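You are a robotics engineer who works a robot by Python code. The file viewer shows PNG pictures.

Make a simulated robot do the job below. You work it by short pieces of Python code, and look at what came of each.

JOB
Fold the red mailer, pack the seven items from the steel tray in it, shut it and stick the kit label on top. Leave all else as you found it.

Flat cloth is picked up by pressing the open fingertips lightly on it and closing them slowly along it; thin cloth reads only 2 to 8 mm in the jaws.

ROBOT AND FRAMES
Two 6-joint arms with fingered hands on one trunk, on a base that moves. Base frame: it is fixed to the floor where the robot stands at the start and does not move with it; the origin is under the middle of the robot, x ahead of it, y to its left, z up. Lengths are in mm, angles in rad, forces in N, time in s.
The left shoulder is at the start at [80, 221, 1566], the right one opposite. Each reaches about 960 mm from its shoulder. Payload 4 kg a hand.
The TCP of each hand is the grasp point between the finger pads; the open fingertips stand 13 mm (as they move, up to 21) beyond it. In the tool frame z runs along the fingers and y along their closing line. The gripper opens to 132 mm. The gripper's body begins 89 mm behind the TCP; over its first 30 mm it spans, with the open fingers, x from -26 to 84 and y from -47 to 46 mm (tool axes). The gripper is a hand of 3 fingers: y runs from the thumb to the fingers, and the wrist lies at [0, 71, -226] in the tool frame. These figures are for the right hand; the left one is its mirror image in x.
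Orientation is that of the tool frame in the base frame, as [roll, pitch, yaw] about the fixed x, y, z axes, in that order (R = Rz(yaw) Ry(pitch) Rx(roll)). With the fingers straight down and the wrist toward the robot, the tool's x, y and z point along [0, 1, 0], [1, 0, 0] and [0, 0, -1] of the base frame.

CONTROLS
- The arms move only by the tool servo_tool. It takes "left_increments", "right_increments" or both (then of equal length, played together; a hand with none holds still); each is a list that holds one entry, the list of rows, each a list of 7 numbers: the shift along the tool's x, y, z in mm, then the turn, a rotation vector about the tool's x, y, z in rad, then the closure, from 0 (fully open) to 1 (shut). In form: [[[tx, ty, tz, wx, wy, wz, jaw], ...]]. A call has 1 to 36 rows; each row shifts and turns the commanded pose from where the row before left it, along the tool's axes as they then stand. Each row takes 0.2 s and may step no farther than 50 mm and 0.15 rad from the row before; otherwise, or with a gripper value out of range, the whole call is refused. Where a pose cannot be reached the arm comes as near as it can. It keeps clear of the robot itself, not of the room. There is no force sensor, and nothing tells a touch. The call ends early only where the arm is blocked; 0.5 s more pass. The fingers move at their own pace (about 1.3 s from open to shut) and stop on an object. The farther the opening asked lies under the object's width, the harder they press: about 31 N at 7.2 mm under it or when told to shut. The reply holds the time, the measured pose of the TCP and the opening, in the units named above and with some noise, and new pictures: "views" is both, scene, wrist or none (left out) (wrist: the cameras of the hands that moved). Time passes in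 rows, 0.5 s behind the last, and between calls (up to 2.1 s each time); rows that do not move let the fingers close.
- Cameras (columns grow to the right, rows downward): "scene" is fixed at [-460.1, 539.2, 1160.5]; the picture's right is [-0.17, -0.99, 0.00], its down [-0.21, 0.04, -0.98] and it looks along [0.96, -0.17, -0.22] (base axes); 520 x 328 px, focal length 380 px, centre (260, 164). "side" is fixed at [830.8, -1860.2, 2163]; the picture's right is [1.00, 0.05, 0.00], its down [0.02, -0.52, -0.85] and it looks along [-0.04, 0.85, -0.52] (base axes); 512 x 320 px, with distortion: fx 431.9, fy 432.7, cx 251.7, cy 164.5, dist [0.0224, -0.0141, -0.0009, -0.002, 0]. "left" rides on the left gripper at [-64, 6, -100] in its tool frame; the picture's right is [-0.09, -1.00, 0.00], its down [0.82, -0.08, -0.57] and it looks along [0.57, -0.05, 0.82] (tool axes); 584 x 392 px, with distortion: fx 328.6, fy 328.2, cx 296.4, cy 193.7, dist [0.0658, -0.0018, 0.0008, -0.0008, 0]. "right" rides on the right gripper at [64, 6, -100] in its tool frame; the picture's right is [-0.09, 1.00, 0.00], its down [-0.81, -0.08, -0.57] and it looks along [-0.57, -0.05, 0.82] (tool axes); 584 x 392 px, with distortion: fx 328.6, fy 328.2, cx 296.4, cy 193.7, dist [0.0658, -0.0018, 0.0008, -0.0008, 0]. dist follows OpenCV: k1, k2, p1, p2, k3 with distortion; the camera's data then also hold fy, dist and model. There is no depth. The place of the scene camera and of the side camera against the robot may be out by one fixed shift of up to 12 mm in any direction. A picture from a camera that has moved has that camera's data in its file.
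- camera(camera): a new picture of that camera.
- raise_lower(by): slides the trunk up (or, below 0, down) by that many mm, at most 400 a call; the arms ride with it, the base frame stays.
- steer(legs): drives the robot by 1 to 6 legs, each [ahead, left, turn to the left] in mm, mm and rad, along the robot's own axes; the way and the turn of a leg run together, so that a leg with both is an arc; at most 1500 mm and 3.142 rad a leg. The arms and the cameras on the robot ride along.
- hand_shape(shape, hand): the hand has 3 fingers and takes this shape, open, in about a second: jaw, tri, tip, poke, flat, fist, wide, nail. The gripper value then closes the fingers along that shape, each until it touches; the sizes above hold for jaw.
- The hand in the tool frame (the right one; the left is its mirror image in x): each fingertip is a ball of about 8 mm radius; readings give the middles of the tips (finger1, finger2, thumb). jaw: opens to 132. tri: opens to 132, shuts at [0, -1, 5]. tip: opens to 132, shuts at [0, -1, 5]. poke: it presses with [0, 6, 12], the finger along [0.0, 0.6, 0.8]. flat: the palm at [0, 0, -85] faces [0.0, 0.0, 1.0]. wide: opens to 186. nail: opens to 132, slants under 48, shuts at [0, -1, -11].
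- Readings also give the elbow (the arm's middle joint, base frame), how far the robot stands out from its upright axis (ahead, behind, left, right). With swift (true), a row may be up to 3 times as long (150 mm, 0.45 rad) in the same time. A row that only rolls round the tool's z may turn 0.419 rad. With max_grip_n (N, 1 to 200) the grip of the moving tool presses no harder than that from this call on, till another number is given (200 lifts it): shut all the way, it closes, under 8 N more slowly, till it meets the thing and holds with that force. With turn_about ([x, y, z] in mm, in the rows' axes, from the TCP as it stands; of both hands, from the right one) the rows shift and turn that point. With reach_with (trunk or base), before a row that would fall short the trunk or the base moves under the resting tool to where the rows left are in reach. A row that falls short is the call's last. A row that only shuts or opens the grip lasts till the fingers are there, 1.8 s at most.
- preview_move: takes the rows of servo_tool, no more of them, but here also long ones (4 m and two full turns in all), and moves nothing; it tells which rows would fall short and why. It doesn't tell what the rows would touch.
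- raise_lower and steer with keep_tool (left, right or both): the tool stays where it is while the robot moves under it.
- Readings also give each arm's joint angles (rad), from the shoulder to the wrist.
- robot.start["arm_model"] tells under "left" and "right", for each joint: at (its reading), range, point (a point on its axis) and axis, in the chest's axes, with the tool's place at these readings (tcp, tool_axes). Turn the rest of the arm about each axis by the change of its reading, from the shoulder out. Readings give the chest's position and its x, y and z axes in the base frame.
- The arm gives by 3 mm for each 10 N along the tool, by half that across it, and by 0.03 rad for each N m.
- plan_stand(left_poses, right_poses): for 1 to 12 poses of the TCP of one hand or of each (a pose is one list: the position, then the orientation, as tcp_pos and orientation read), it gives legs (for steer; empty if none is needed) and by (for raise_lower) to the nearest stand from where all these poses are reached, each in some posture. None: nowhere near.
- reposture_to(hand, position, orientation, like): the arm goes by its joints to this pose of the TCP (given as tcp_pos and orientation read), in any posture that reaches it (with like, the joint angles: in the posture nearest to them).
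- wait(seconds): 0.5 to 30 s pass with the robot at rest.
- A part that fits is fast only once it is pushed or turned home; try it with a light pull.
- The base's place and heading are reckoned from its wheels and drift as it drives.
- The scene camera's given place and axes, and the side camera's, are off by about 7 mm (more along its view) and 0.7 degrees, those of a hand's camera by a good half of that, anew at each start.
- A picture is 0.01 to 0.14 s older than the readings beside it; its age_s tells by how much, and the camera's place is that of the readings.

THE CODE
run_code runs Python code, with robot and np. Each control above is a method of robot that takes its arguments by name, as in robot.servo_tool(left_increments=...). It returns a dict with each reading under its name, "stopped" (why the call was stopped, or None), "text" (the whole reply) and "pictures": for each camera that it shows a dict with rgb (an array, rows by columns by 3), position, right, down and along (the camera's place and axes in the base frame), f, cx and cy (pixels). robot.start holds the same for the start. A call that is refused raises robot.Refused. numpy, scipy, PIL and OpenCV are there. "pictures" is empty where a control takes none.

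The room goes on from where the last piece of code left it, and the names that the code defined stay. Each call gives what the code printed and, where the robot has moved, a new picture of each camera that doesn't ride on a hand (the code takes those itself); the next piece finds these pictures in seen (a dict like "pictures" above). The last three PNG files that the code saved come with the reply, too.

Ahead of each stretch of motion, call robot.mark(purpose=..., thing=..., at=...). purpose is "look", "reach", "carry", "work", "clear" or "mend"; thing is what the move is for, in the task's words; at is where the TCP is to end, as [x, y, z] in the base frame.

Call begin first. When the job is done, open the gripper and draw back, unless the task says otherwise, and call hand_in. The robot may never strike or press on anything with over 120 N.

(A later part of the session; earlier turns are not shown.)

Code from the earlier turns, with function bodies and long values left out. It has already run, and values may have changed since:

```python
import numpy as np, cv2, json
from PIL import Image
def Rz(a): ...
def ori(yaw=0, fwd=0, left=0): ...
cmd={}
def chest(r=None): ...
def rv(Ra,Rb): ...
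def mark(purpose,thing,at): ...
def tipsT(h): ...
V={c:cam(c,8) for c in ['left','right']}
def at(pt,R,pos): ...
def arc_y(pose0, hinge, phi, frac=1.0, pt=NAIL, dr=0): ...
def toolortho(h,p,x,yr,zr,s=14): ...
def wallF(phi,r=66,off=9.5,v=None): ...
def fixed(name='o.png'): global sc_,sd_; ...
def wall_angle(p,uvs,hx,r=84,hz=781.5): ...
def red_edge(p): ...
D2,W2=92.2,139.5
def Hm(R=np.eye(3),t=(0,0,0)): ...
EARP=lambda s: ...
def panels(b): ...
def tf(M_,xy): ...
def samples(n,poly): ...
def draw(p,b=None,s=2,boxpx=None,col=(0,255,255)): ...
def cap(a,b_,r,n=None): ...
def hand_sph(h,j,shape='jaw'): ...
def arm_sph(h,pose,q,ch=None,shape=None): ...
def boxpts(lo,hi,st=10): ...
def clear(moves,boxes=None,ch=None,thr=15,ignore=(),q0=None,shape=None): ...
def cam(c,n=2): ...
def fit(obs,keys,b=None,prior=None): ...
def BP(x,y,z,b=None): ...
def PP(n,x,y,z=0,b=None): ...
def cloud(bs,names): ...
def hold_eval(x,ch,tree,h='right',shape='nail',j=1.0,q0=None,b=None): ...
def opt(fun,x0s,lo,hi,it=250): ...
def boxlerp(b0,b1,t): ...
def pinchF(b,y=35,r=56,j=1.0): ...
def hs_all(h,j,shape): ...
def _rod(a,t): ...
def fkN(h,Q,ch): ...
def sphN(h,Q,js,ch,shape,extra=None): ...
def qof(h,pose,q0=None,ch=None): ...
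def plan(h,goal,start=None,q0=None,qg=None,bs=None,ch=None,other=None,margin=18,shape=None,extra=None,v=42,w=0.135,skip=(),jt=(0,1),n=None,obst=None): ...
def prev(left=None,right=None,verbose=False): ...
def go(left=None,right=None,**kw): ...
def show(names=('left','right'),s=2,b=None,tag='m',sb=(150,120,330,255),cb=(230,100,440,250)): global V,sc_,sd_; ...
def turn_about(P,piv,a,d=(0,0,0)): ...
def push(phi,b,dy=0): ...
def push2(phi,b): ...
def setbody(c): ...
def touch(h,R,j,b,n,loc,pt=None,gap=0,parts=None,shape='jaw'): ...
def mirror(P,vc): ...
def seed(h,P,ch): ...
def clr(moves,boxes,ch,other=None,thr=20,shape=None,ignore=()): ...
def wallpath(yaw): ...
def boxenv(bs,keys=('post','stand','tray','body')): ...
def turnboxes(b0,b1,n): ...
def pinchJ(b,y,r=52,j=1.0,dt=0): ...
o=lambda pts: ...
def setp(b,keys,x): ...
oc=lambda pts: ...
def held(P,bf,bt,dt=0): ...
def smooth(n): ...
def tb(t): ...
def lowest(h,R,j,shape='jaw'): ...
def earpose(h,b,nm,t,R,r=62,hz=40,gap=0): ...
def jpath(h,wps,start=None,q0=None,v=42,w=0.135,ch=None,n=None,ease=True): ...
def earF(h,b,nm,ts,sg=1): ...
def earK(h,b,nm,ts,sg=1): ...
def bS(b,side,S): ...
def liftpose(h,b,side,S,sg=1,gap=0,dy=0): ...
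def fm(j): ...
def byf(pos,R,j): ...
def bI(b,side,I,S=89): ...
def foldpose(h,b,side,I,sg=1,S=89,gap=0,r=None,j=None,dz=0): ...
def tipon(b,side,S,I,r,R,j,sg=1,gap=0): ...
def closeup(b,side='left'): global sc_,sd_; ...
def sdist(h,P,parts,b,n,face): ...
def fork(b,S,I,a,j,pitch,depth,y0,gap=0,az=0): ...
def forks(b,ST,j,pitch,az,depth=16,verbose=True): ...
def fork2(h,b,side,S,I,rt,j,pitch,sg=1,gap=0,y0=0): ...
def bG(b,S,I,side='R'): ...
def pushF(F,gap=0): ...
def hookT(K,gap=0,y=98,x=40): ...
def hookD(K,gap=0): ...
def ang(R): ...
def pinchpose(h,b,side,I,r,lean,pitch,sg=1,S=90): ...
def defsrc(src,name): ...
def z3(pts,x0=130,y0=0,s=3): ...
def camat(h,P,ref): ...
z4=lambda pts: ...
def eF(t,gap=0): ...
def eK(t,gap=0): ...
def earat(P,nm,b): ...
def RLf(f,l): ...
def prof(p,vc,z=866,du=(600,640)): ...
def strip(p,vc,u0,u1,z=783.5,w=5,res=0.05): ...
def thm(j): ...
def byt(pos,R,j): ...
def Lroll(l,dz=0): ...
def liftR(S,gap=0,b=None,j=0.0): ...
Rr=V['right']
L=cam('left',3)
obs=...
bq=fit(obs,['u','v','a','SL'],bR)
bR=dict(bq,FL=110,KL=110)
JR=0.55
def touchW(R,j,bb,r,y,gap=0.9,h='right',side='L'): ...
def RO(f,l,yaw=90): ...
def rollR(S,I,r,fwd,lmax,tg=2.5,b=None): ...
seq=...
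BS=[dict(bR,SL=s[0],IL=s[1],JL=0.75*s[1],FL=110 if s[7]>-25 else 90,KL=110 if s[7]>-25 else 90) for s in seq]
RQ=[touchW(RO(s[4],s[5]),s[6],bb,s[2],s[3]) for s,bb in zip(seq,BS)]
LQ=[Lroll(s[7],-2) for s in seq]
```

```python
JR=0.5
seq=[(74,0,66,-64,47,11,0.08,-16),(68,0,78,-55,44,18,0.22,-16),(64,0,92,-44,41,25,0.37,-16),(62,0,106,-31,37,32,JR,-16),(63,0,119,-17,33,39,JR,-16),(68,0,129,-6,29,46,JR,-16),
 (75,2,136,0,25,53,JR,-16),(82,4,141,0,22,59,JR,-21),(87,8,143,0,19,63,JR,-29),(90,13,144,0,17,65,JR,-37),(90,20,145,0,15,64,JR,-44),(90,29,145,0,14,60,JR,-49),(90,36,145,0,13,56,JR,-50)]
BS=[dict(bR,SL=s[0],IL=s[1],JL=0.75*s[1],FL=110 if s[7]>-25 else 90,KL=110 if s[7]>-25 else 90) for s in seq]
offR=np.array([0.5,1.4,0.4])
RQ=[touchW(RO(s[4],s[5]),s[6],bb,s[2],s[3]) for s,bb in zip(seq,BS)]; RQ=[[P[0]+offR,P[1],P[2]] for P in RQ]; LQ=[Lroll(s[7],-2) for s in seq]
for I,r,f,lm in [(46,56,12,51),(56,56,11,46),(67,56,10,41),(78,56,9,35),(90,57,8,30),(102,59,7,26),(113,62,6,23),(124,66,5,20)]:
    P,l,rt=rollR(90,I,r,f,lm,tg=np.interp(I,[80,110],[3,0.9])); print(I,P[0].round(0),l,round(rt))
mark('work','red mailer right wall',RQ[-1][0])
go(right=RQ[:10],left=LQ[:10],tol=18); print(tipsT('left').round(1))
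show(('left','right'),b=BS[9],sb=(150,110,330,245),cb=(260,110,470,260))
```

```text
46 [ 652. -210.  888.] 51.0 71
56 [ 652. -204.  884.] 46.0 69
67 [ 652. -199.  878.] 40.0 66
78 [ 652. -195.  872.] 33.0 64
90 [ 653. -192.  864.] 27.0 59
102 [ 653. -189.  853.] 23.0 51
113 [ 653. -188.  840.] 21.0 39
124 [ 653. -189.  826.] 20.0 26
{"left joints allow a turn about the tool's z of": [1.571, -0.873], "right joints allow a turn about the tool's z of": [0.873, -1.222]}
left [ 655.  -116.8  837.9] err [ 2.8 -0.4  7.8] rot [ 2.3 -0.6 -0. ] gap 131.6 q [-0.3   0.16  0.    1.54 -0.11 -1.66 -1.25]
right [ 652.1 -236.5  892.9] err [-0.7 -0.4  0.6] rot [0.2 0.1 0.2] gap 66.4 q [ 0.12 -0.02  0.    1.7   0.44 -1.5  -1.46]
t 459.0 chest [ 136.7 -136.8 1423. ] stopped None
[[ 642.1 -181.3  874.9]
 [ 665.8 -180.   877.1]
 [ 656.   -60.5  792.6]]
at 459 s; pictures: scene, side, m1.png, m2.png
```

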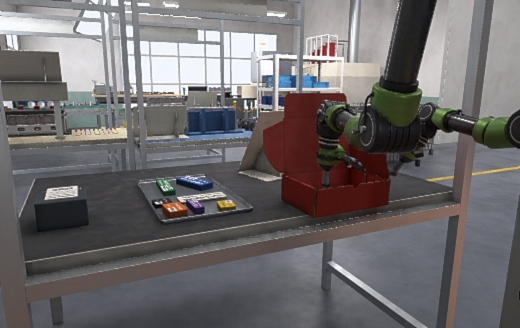

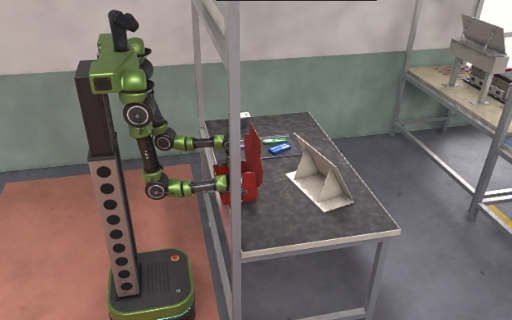

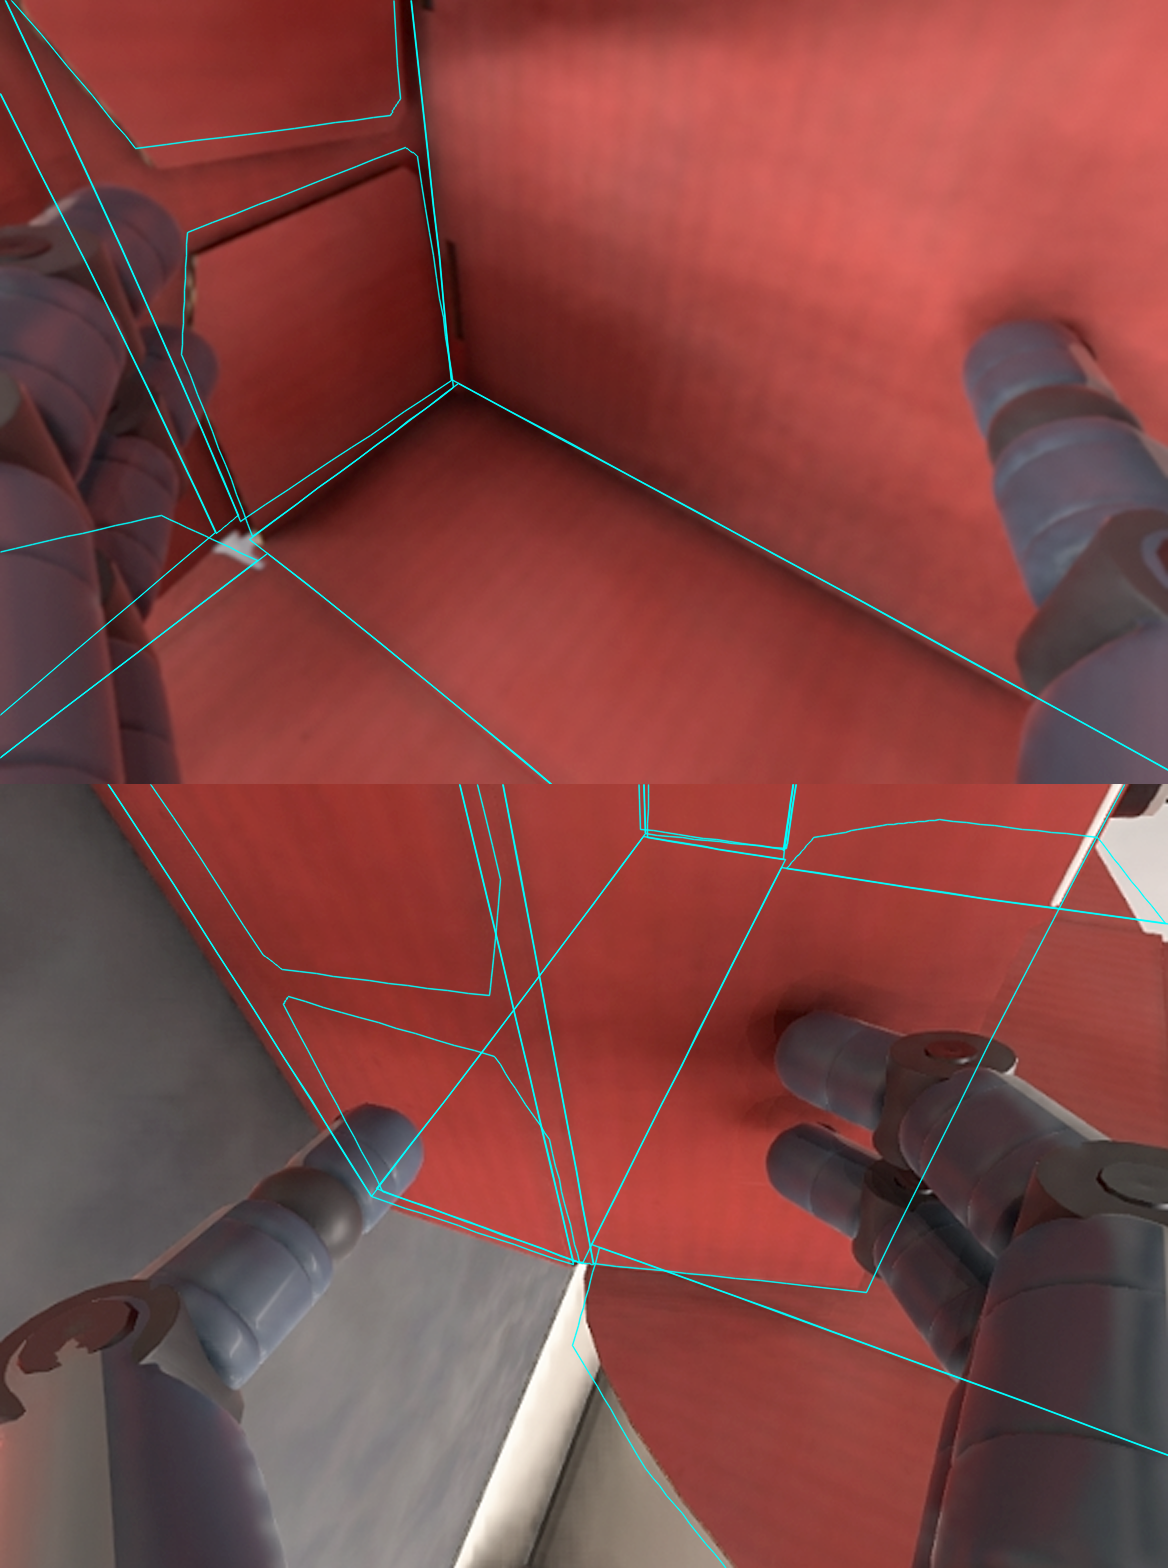

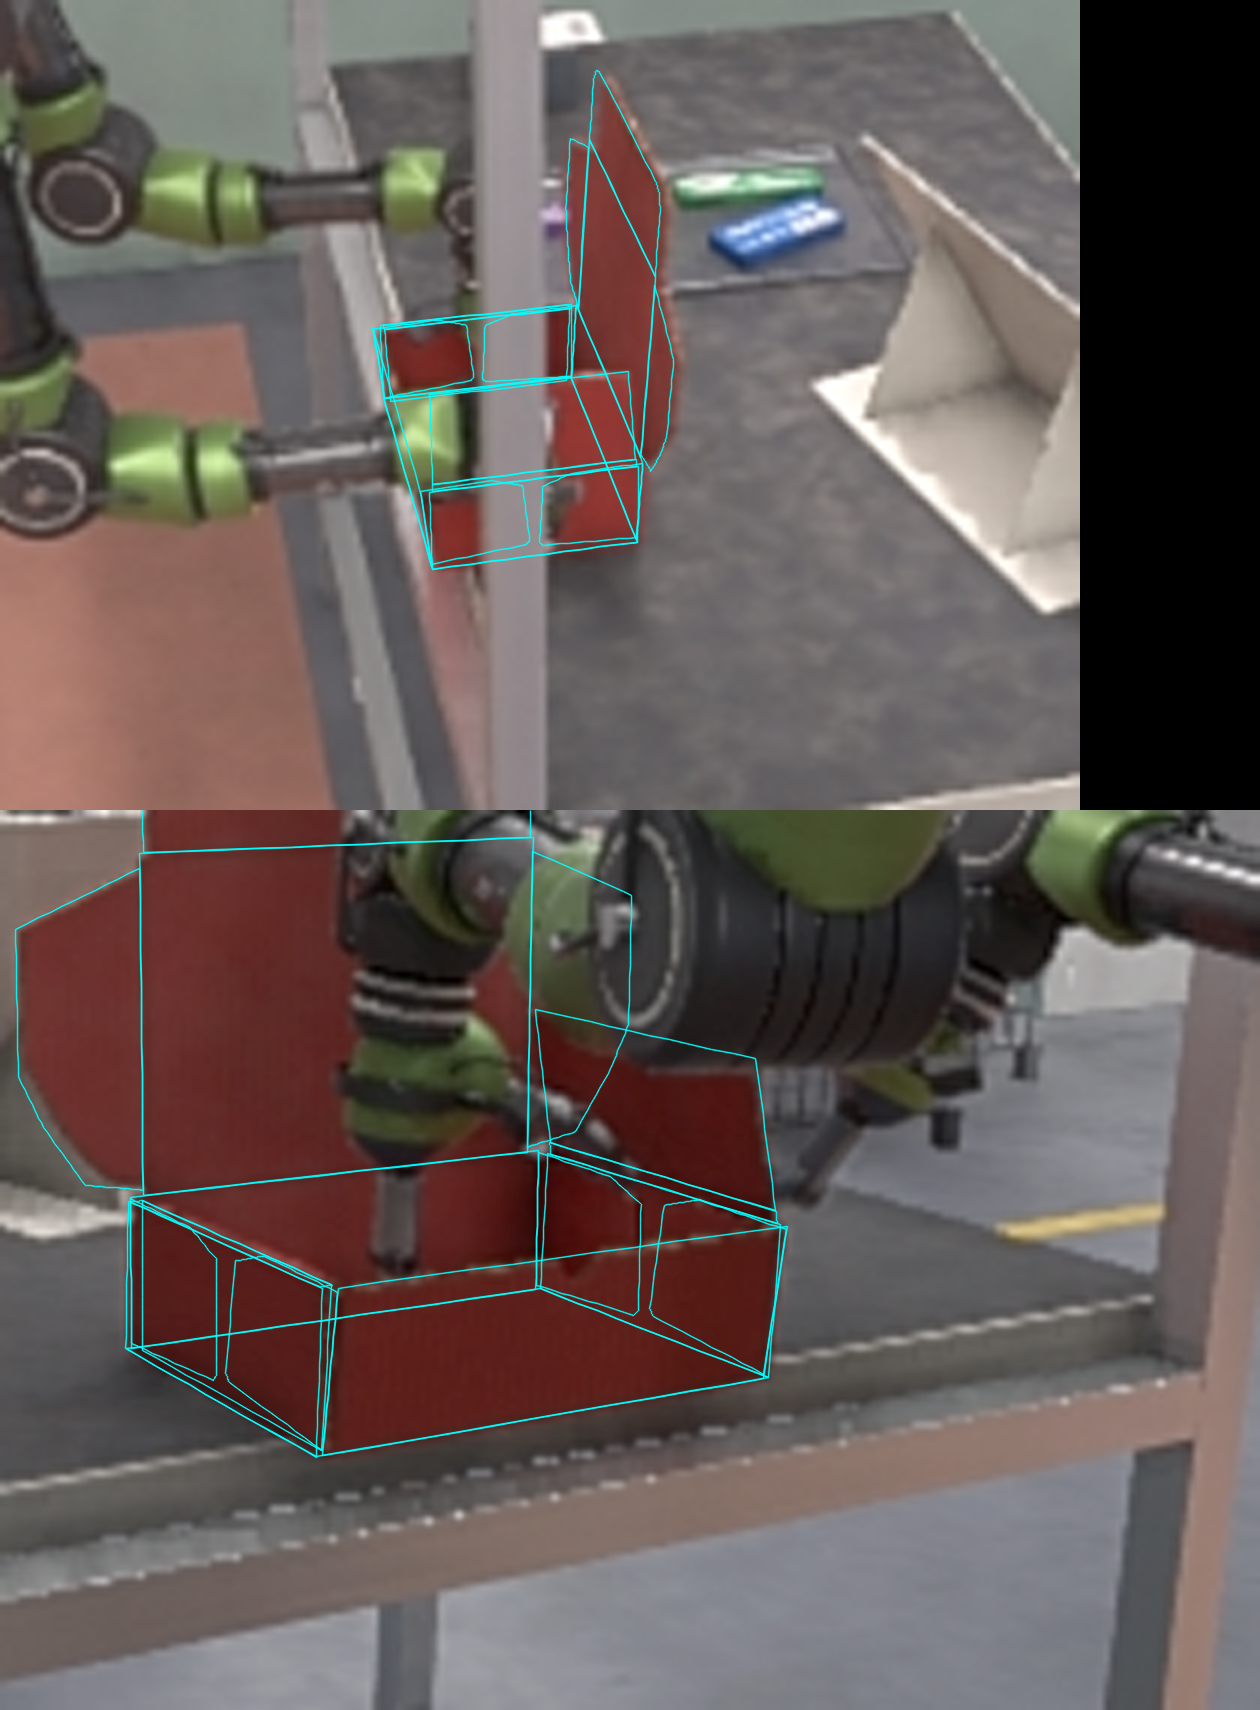

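```python
T2=[(46,56,12,51),(56,56,11,46),(67,56,10,41),(78,56,9,35),(90,57,8,30)]
R2=[rollR(90,I,r,f,lm,tg=np.interp(I,[80,110],[3,0.9]))[0] for I,r,f,lm in T2]; R2=[[P[0]+offR,P[1],P[2]] for P in R2]
pe=LQ[-1][0]
L2_=[[pe+[0,6,16],RLf(5,-50),0.0],[pe+[0,28,50],RLf(8,-46),0.0],[pe+[0,65,78],RLf(11,-40),0.0],[pe+[0,108,92],RLf(14,-34),0.0],[pe+[0,135,97],RLf(16,-30),0.0]]
B2=[dict(bR,SL=90,IL=t[0],JL=.75*t[0],FL=90,KL=90) for t in T2]
clr(dict(right=RQ[10:]+R2,left=LQ[10:]+L2_),BS[10:]+B2,chest(),thr=22,ignore=('FL','KL','FR','KR'))
mark('work','red mailer right wall',R2[-1][0])
go(right=RQ[10:]+R2,left=LQ[10:]+L2_,tol=18); print(tipsT('right').round(1))
show(('left','right'),b=B2[-1],sb=(150,110,330,245),cb=(260,110,470,260))
```

```text
l.thtip-base -7@2 | r.f1tip-IL 1@1 | r.thtip-SL 1@7 | l.th-base 4@2 | l.th-table 5@2 | r.f2tip-IL 5@6 | l.f1tip-IL 6@3 | l.f2tip-IL 6@3 | r.thtip-sL 9@4 | l.f1-IL 11@3 | l.f2-IL 12@3 | l.arm-right arm 12@3 | r.f1-IL 13@0 | l.thtip-SR 16@6 | l.thtip-sR 16@6 | r.thtip-IL 16@4 | l.thtip-IR 17@6 | r.f2-IL 19@0 | r.th-SL 19@7
{'right': ('miss 0.0 margin 0.26', [-0.3, 0.13, 0.0, 1.66, -0.26, -1.75, -1.25]), 'left': ('miss 0.0 margin 0.21', [-0.01, 0.04, 0.0, 1.97, -0.19, -1.79, -1.47])}
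{"left joints allow a turn about the tool's z of": [1.396, -0.349], "right joints allow a turn about the tool's z of": [0.524, -1.571]}
left [651.9  33.6 939.2] err [-0.5  1.   0.4] rot [ 0.   0.  -0.4] gap 131.4 q [-0.01  0.03  0.    1.99 -0.19 -1.79 -1.48]
right [ 652.7 -190.4  865. ] err [-0.3  0.   0.9] rot [ 0.2 -0.1  0.2] gap 66.4 q [-0.3   0.12  0.    1.69 -0.25 -1.75 -1.25]
t 461.3 chest [ 138.3 -134.2 1423.4] stopped None
[[ 640.7 -150.3  877.4]
 [ 665.4 -152.9  881. ]
 [ 654.1 -226.1  843.3]]
at 461 s; pictures: scene, side, m1.png, m2.png
```

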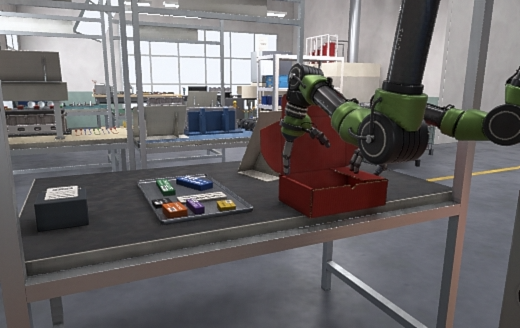

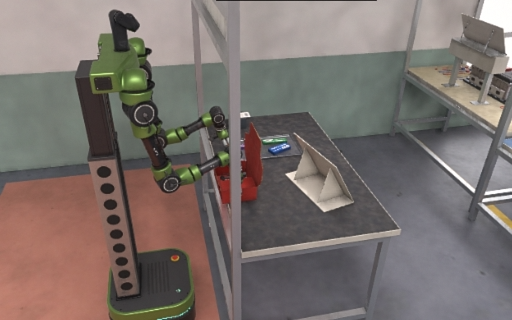

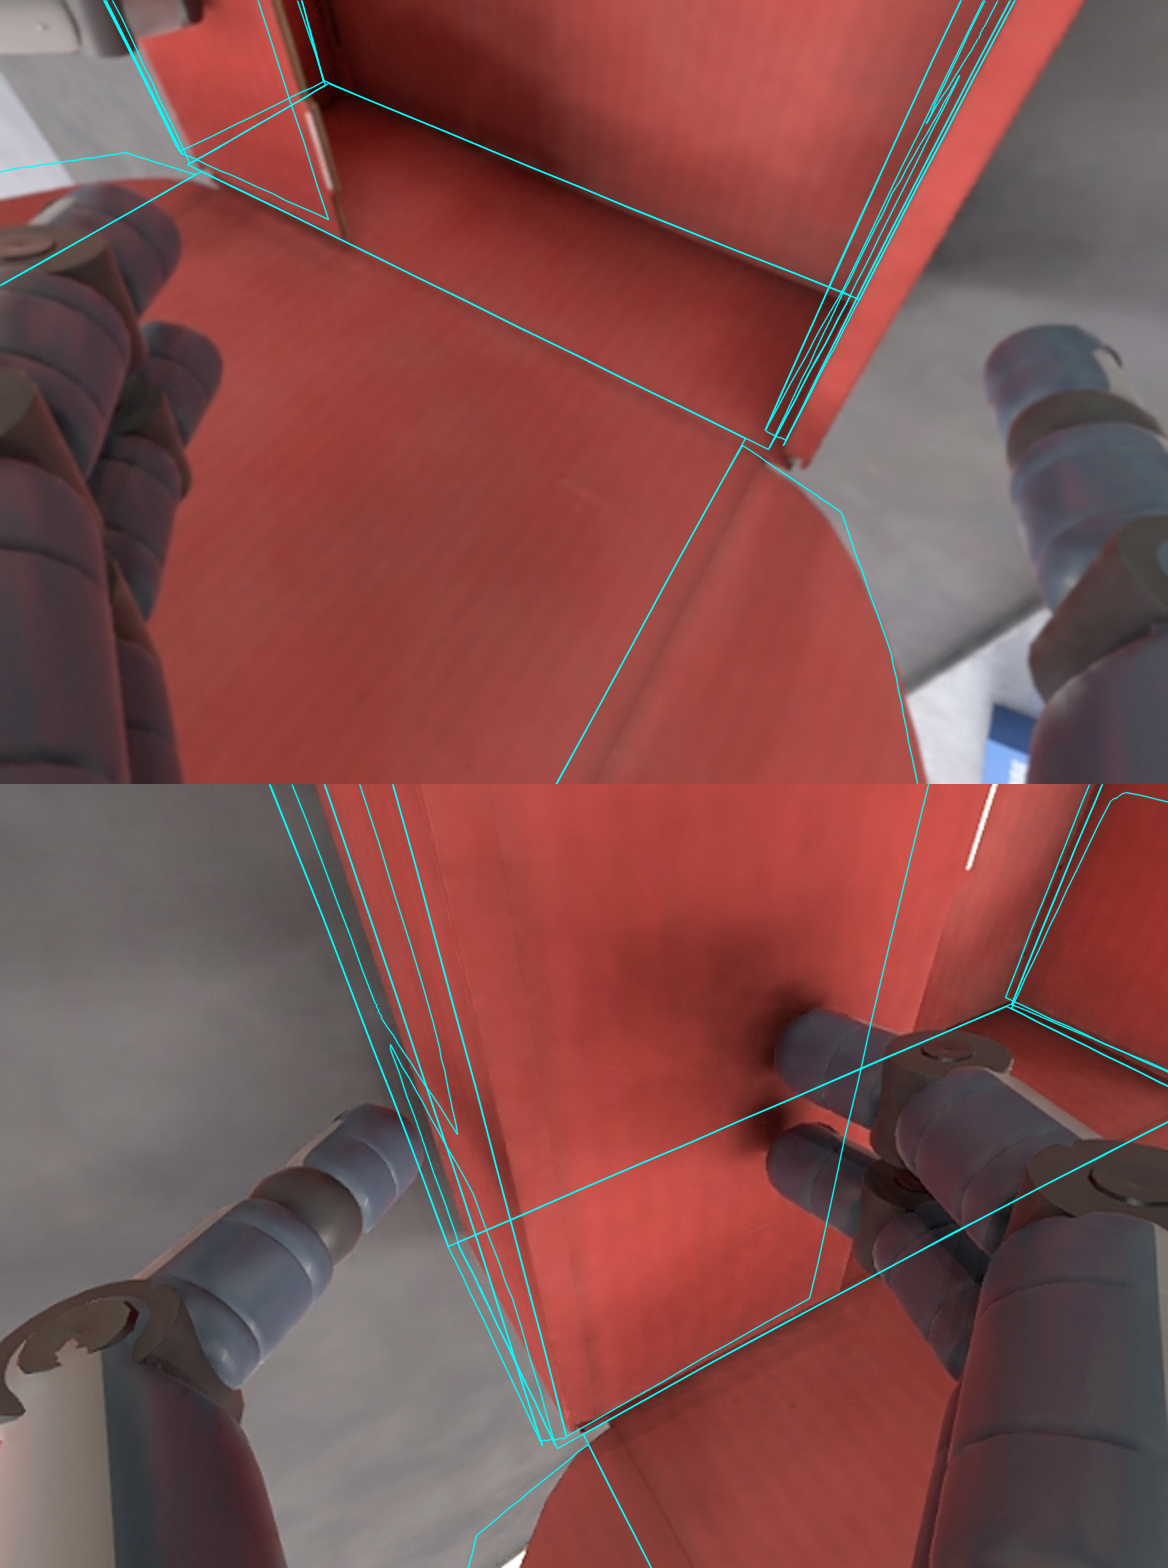

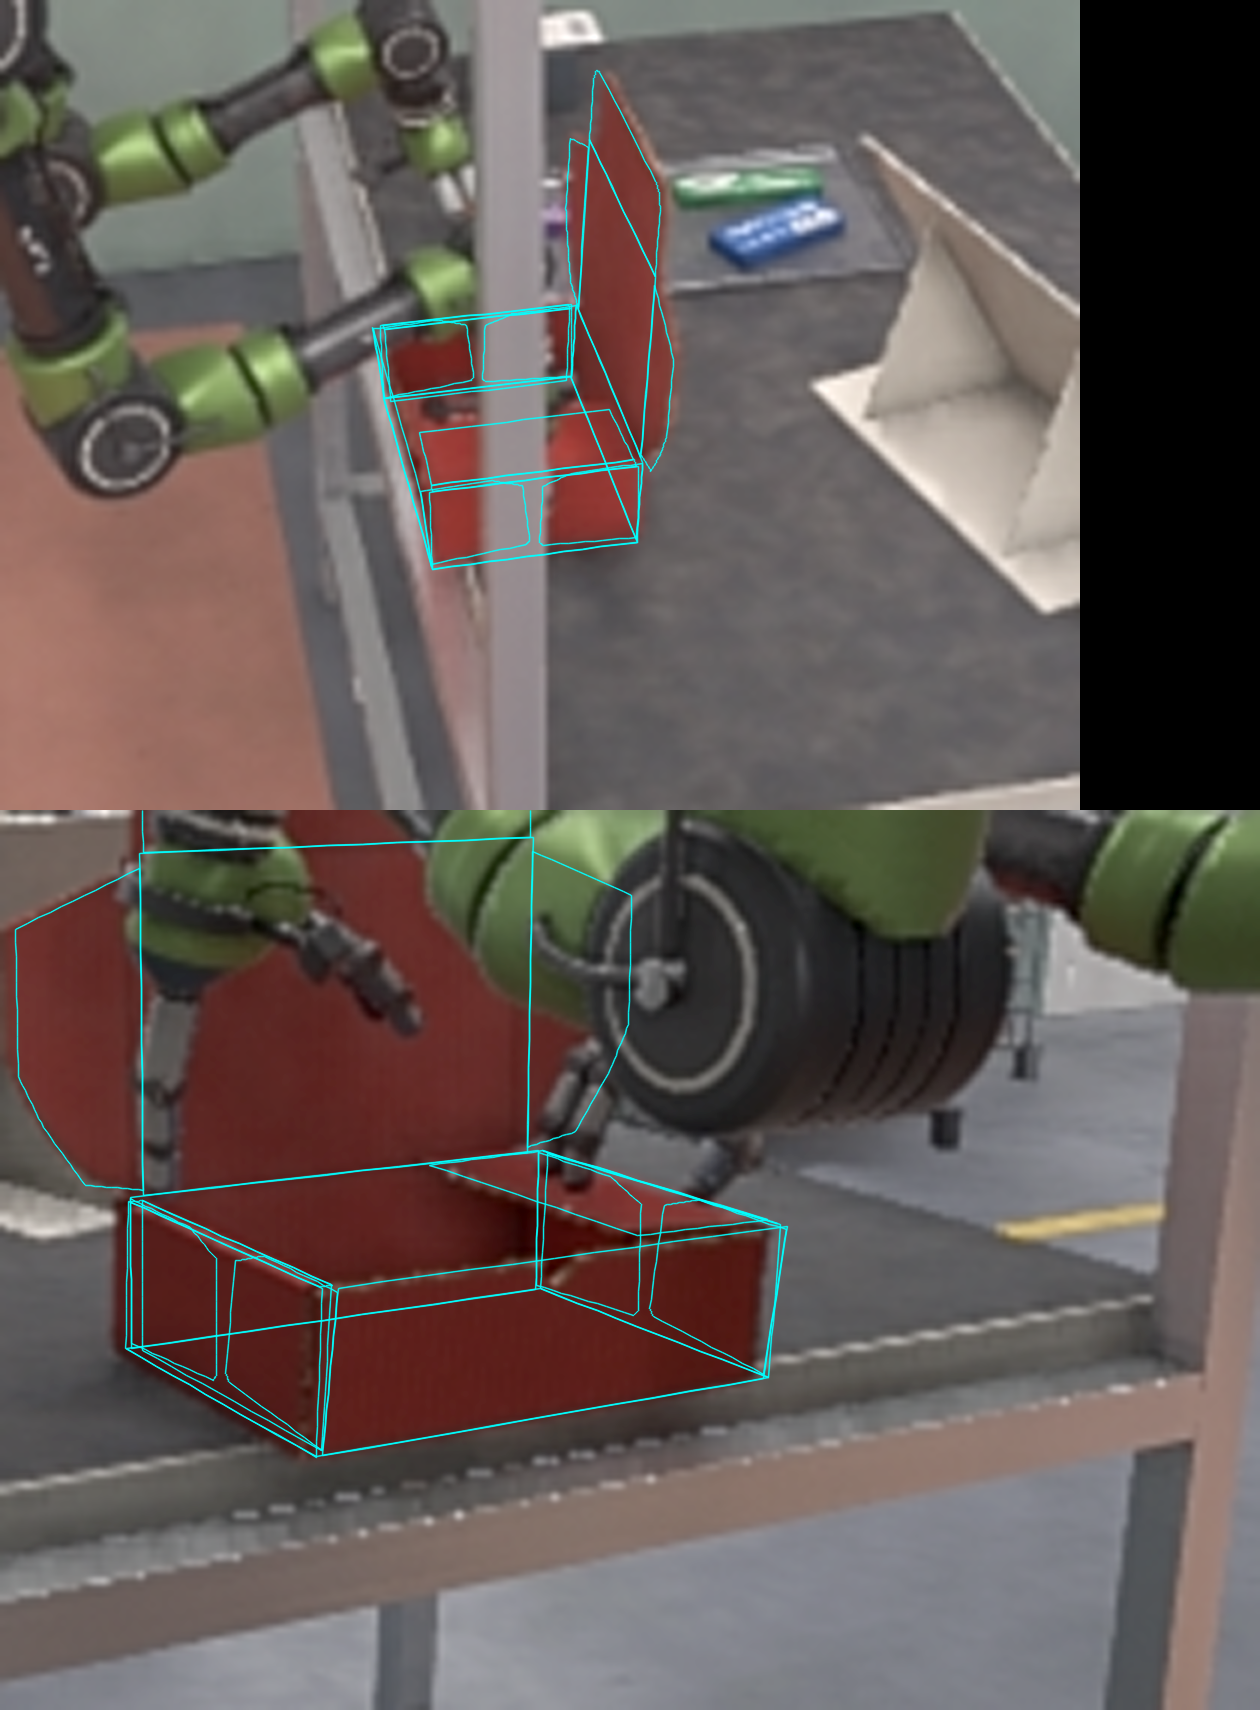

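```python
Rr=V['right']
obs=[(Rr,2,'SL',[(81,-90,-1.5),(81,90,-1.5)],[(318,2),(440,330),(553,635)]),(Rr,2,'sL',[(0,-90,-1.5),(0,90,-1.5)],[(422,10),(495,330),(568,610)]),(Rr,2,'IL',[(0,-90,-1.5),(0,90,-1.5)],[(487,10),(540,340),(588,600)]),
     (Rr,2,'IL',[(82,-90,-1.5),(82,90,-1.5)],[(945,140),(918,240),(846,495)]),(Rr,2,'IL',[(0,89.5,-1.5),(82,86.5,-1.5)],[(700,575),(780,533)]),(Rr,2,'base',[(-D2+1.5,-130,1.5),(-D2+1.5,130,1.5)],[(960,247),(1010,226)])]
bq=fit(obs,['u','v','a','SL','IL','JL'],dict(B2[-1],c=bR['c']+[0,9,0]))
print((-(tipsT('right')-panels(bq)['IL'][0][:3,3])@panels(bq)['IL'][0][:3,:3]).round(1))
Image.fromarray(np.vstack([draw(V['left'],bq,2),draw(Rr,bq,2)])).save('m1.png')
```

```text
{'u': 651.6, 'v': -80.0, 'a': -179.0, 'SL': 97.6, 'IL': 78.6, 'JL': 80.1} rms px 6.75
[[-52.4  12.2  10.4]
 [-49.5 -12.5  14.2]
 [ 25.7   0.1 -18.6]]
at 461 s; pictures: m1.png
```

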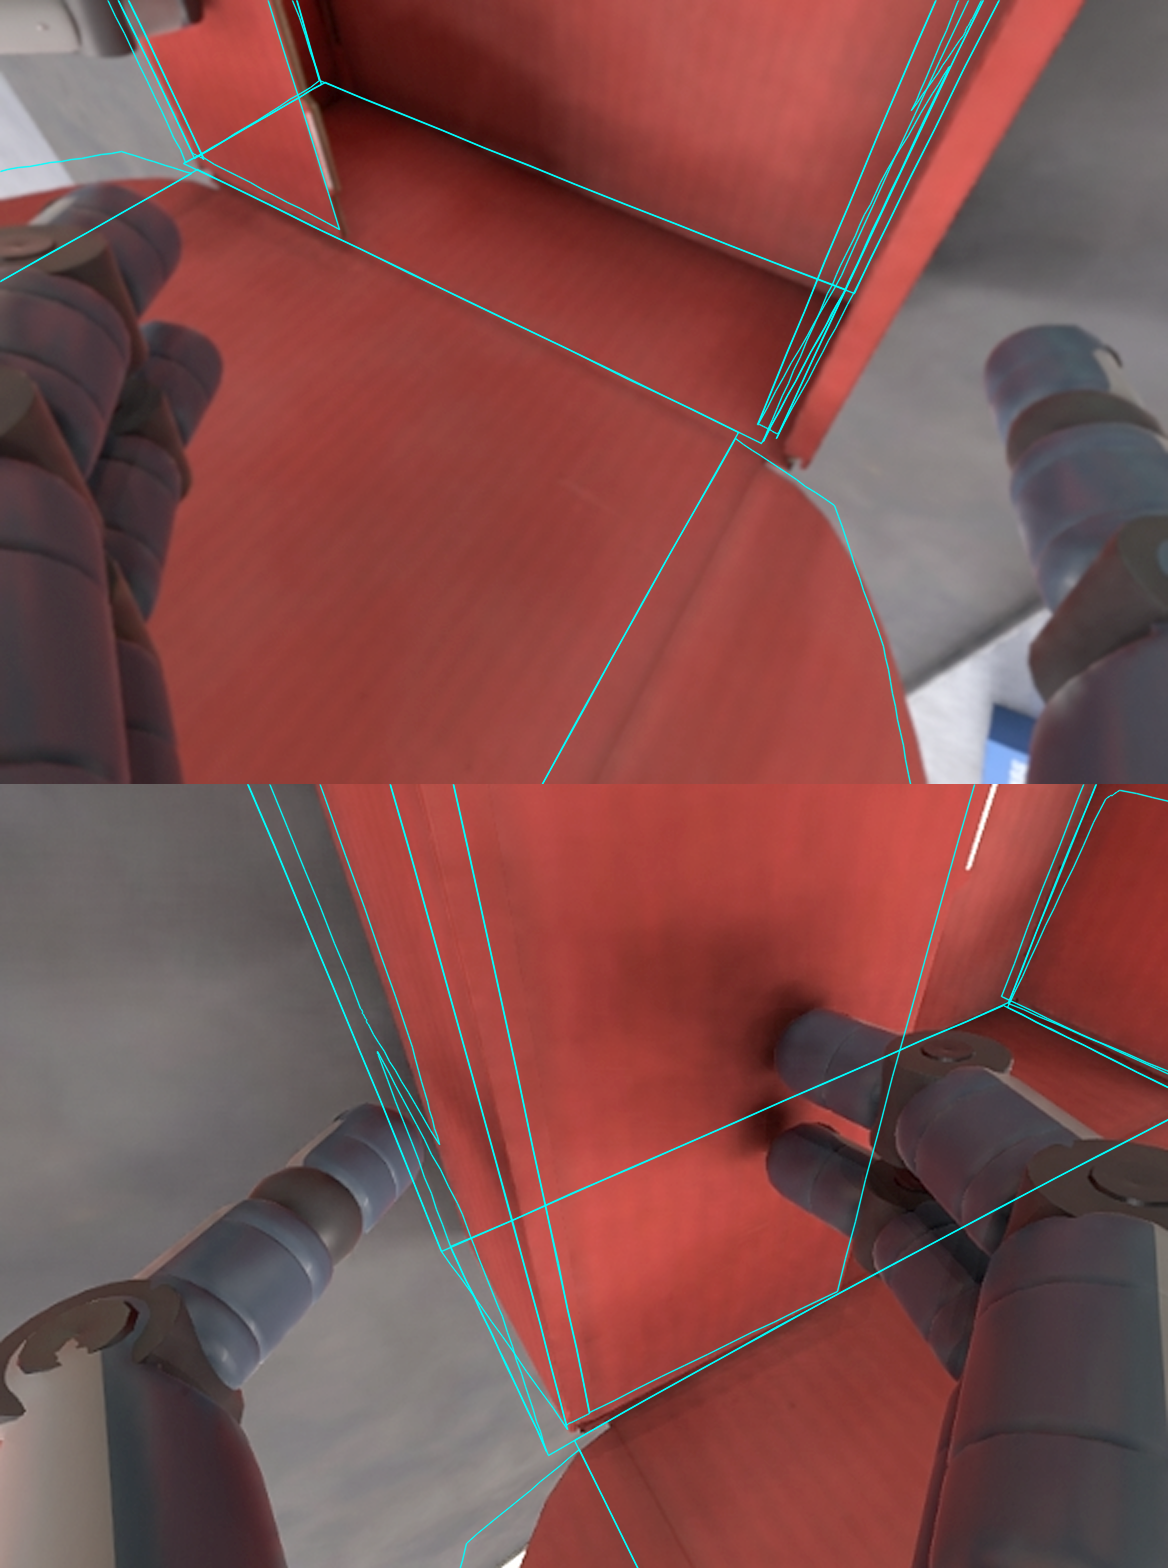

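```python
L=V['left']
obs=[(Rr,2,'SL',[(0,-90,-1.5),(0,90,-1.5)],[(318,2),(400,230),(470,430)]),(Rr,2,'sL',[(0,-90,-1.5),(0,90,-1.5)],[(422,10),(495,330),(568,610)]),(Rr,2,'IL',[(0,-90,-1.5),(0,90,-1.5)],[(487,10),(540,340),(588,600)]),
     (Rr,2,'IL',[(82,-90,-1.5),(82,90,-1.5)],[(945,140),(918,240),(846,495)]),(Rr,2,'IL',[(0,89.5,-1.5),(82,86.5,-1.5)],[(700,575),(780,533)]),(Rr,2,'base',[(-D2+1.5,-130,1.5),(-D2+1.5,130,1.5)],[(960,247),(1010,226)])]
bq=fit(obs,['u','v','a','SL','IL','JL'],dict(B2[-1],c=bR['c']+[0,9,0]))
print((-(tipsT('right')-panels(bq)['IL'][0][:3,3])@panels(bq)['IL'][0][:3,:3]).round(1))
Image.fromarray(np.vstack([draw(V['left'],bq,2),draw(Rr,bq,2)])).save('m1.png')
```

```text
{'u': 651.9, 'v': -65.5, 'a': -179.7, 'SL': 88.8, 'IL': 88.5, 'JL': 91.3} rms px 1.19
[[-50.1  11.7  11.1]
 [-47.5 -13.   14.7]
 [ 27.3  -1.3 -19.4]]
at 461 s; pictures: m1.png
```

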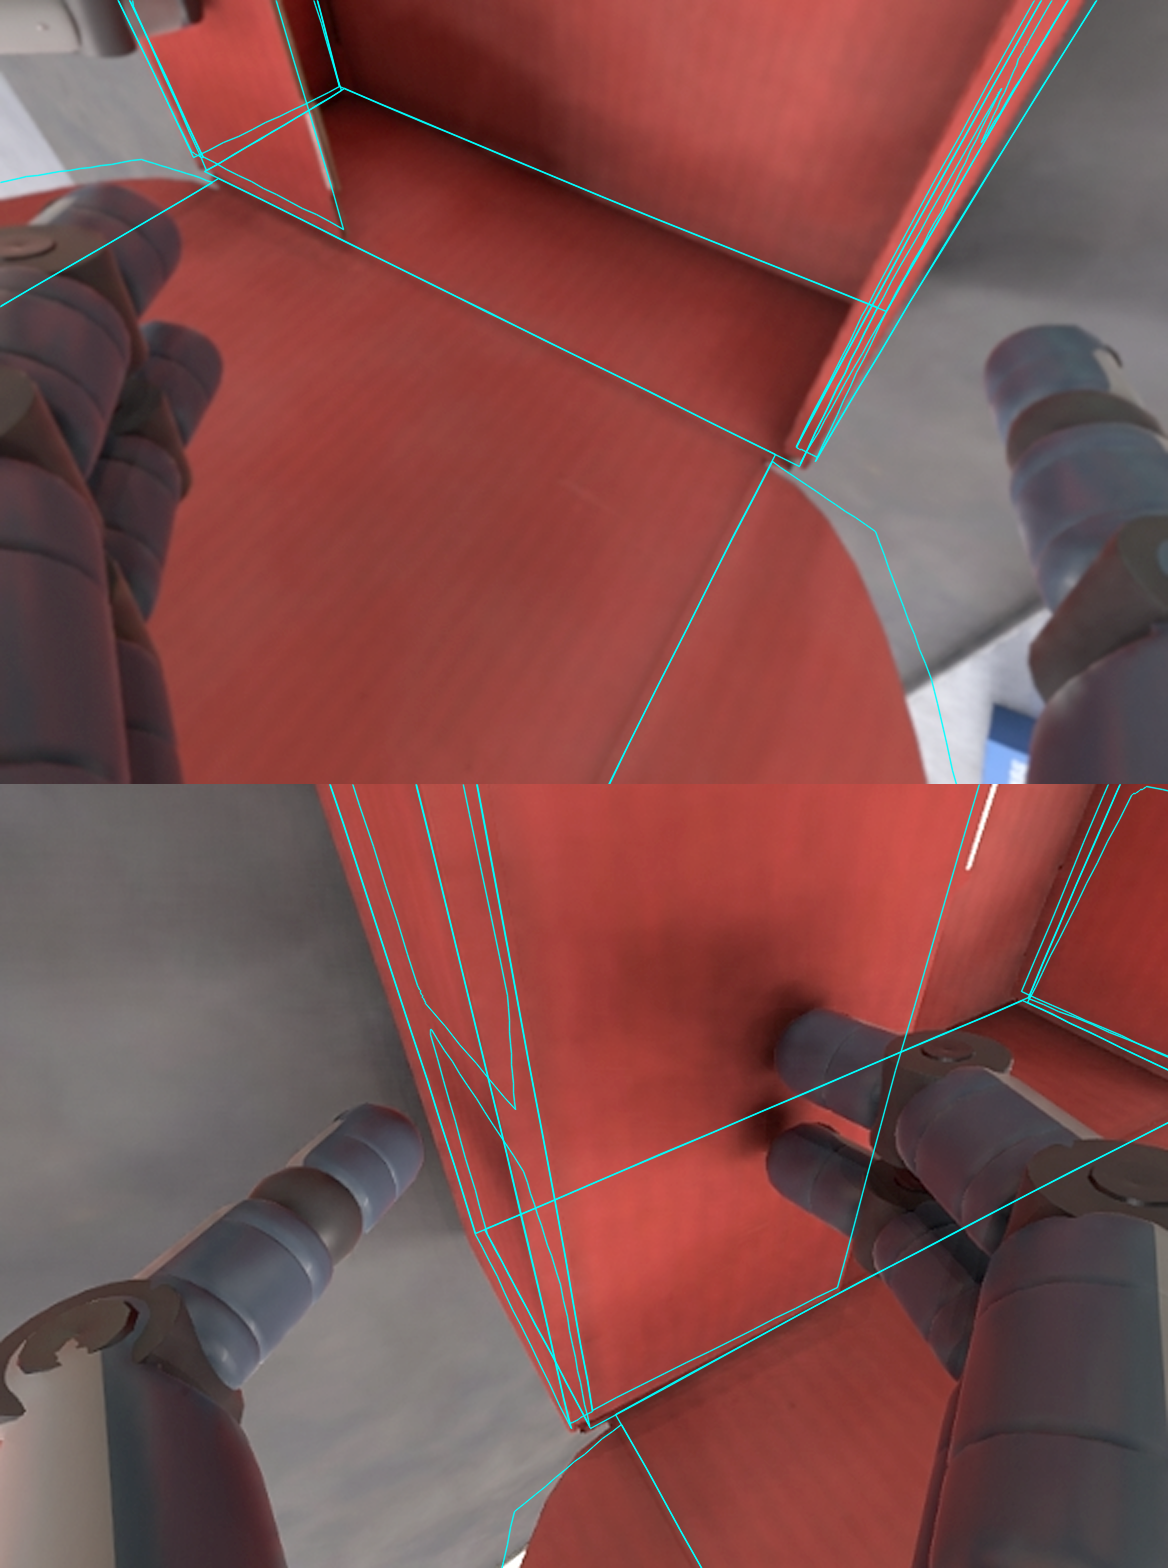

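```python
bR=dict(bq,SL=90,FL=90,KL=90); bR['c']=np.array([651.9,-66.3,782.]); bR.pop('JL')
def rollR2(I,r,fwd,lmax,tg=0.9):
    bb=dict(bR,SL=90,IL=I,JL=0.92*I)
    for l in np.arange(lmax,-5,-1.):
        P=touchW(RO(fwd,l),JR,bb,89+r,0,gap=1.5); t=(P[0]+P[1]@thm(JR)-panels(bb)['SL'][0][:3,3])@panels(bb)['SL'][0][:3,:3]
        if -t[2]>=8.6+tg: print(I,P[0].round(0),l,t.round(0)); return P
R3=[rollR2(*a) for a in [(97,51,7,26),(107,55,6,24),(116,60,5,22),(125,65,5,20)]]
mark('work','red mailer right wall',R3[-1][0])
go(right=R3,tol=18); print(tipsT('right').round(1))
bb=dict(bR,IL=125,JL=115)
show(('left','right'),b=bb,sb=(150,110,330,245),cb=(260,110,470,260))
```

```text
97 [ 652. -186.  856.] 26.0 [ 52.  -0. -16.]
107 [ 652. -183.  846.] 24.0 [ 43.  -0. -14.]
116 [ 652. -181.  835.] 22.0 [ 33.  -0. -12.]
125 [ 652. -180.  823.] 20.0 [ 23.  -0. -13.]
{"right joints allow a turn about the tool's z of": [0.524, -1.571]}
left [652.3  33.8 939.2] err [-0.1  1.1  0.4] rot [ 0.   0.  -0.4] gap 131.4 q [-0.01  0.03  0.    1.99 -0.19 -1.79 -1.48]
right [ 651.1 -181.4  825.8] err [-1.  -0.9  2.4] rot [0.4 0.2 0.1] gap 66.3 q [-0.38  0.17  0.    1.51 -0.35 -1.74 -1.21]
t 462.7 chest [ 138.5 -134.  1423.4] stopped None
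[[ 639.2 -140.6  834.7]
 [ 664.  -142.2  836.5]
 [ 652.1 -219.5  808.5]]
at 463 s; pictures: scene, side, m1.png, m2.png
```

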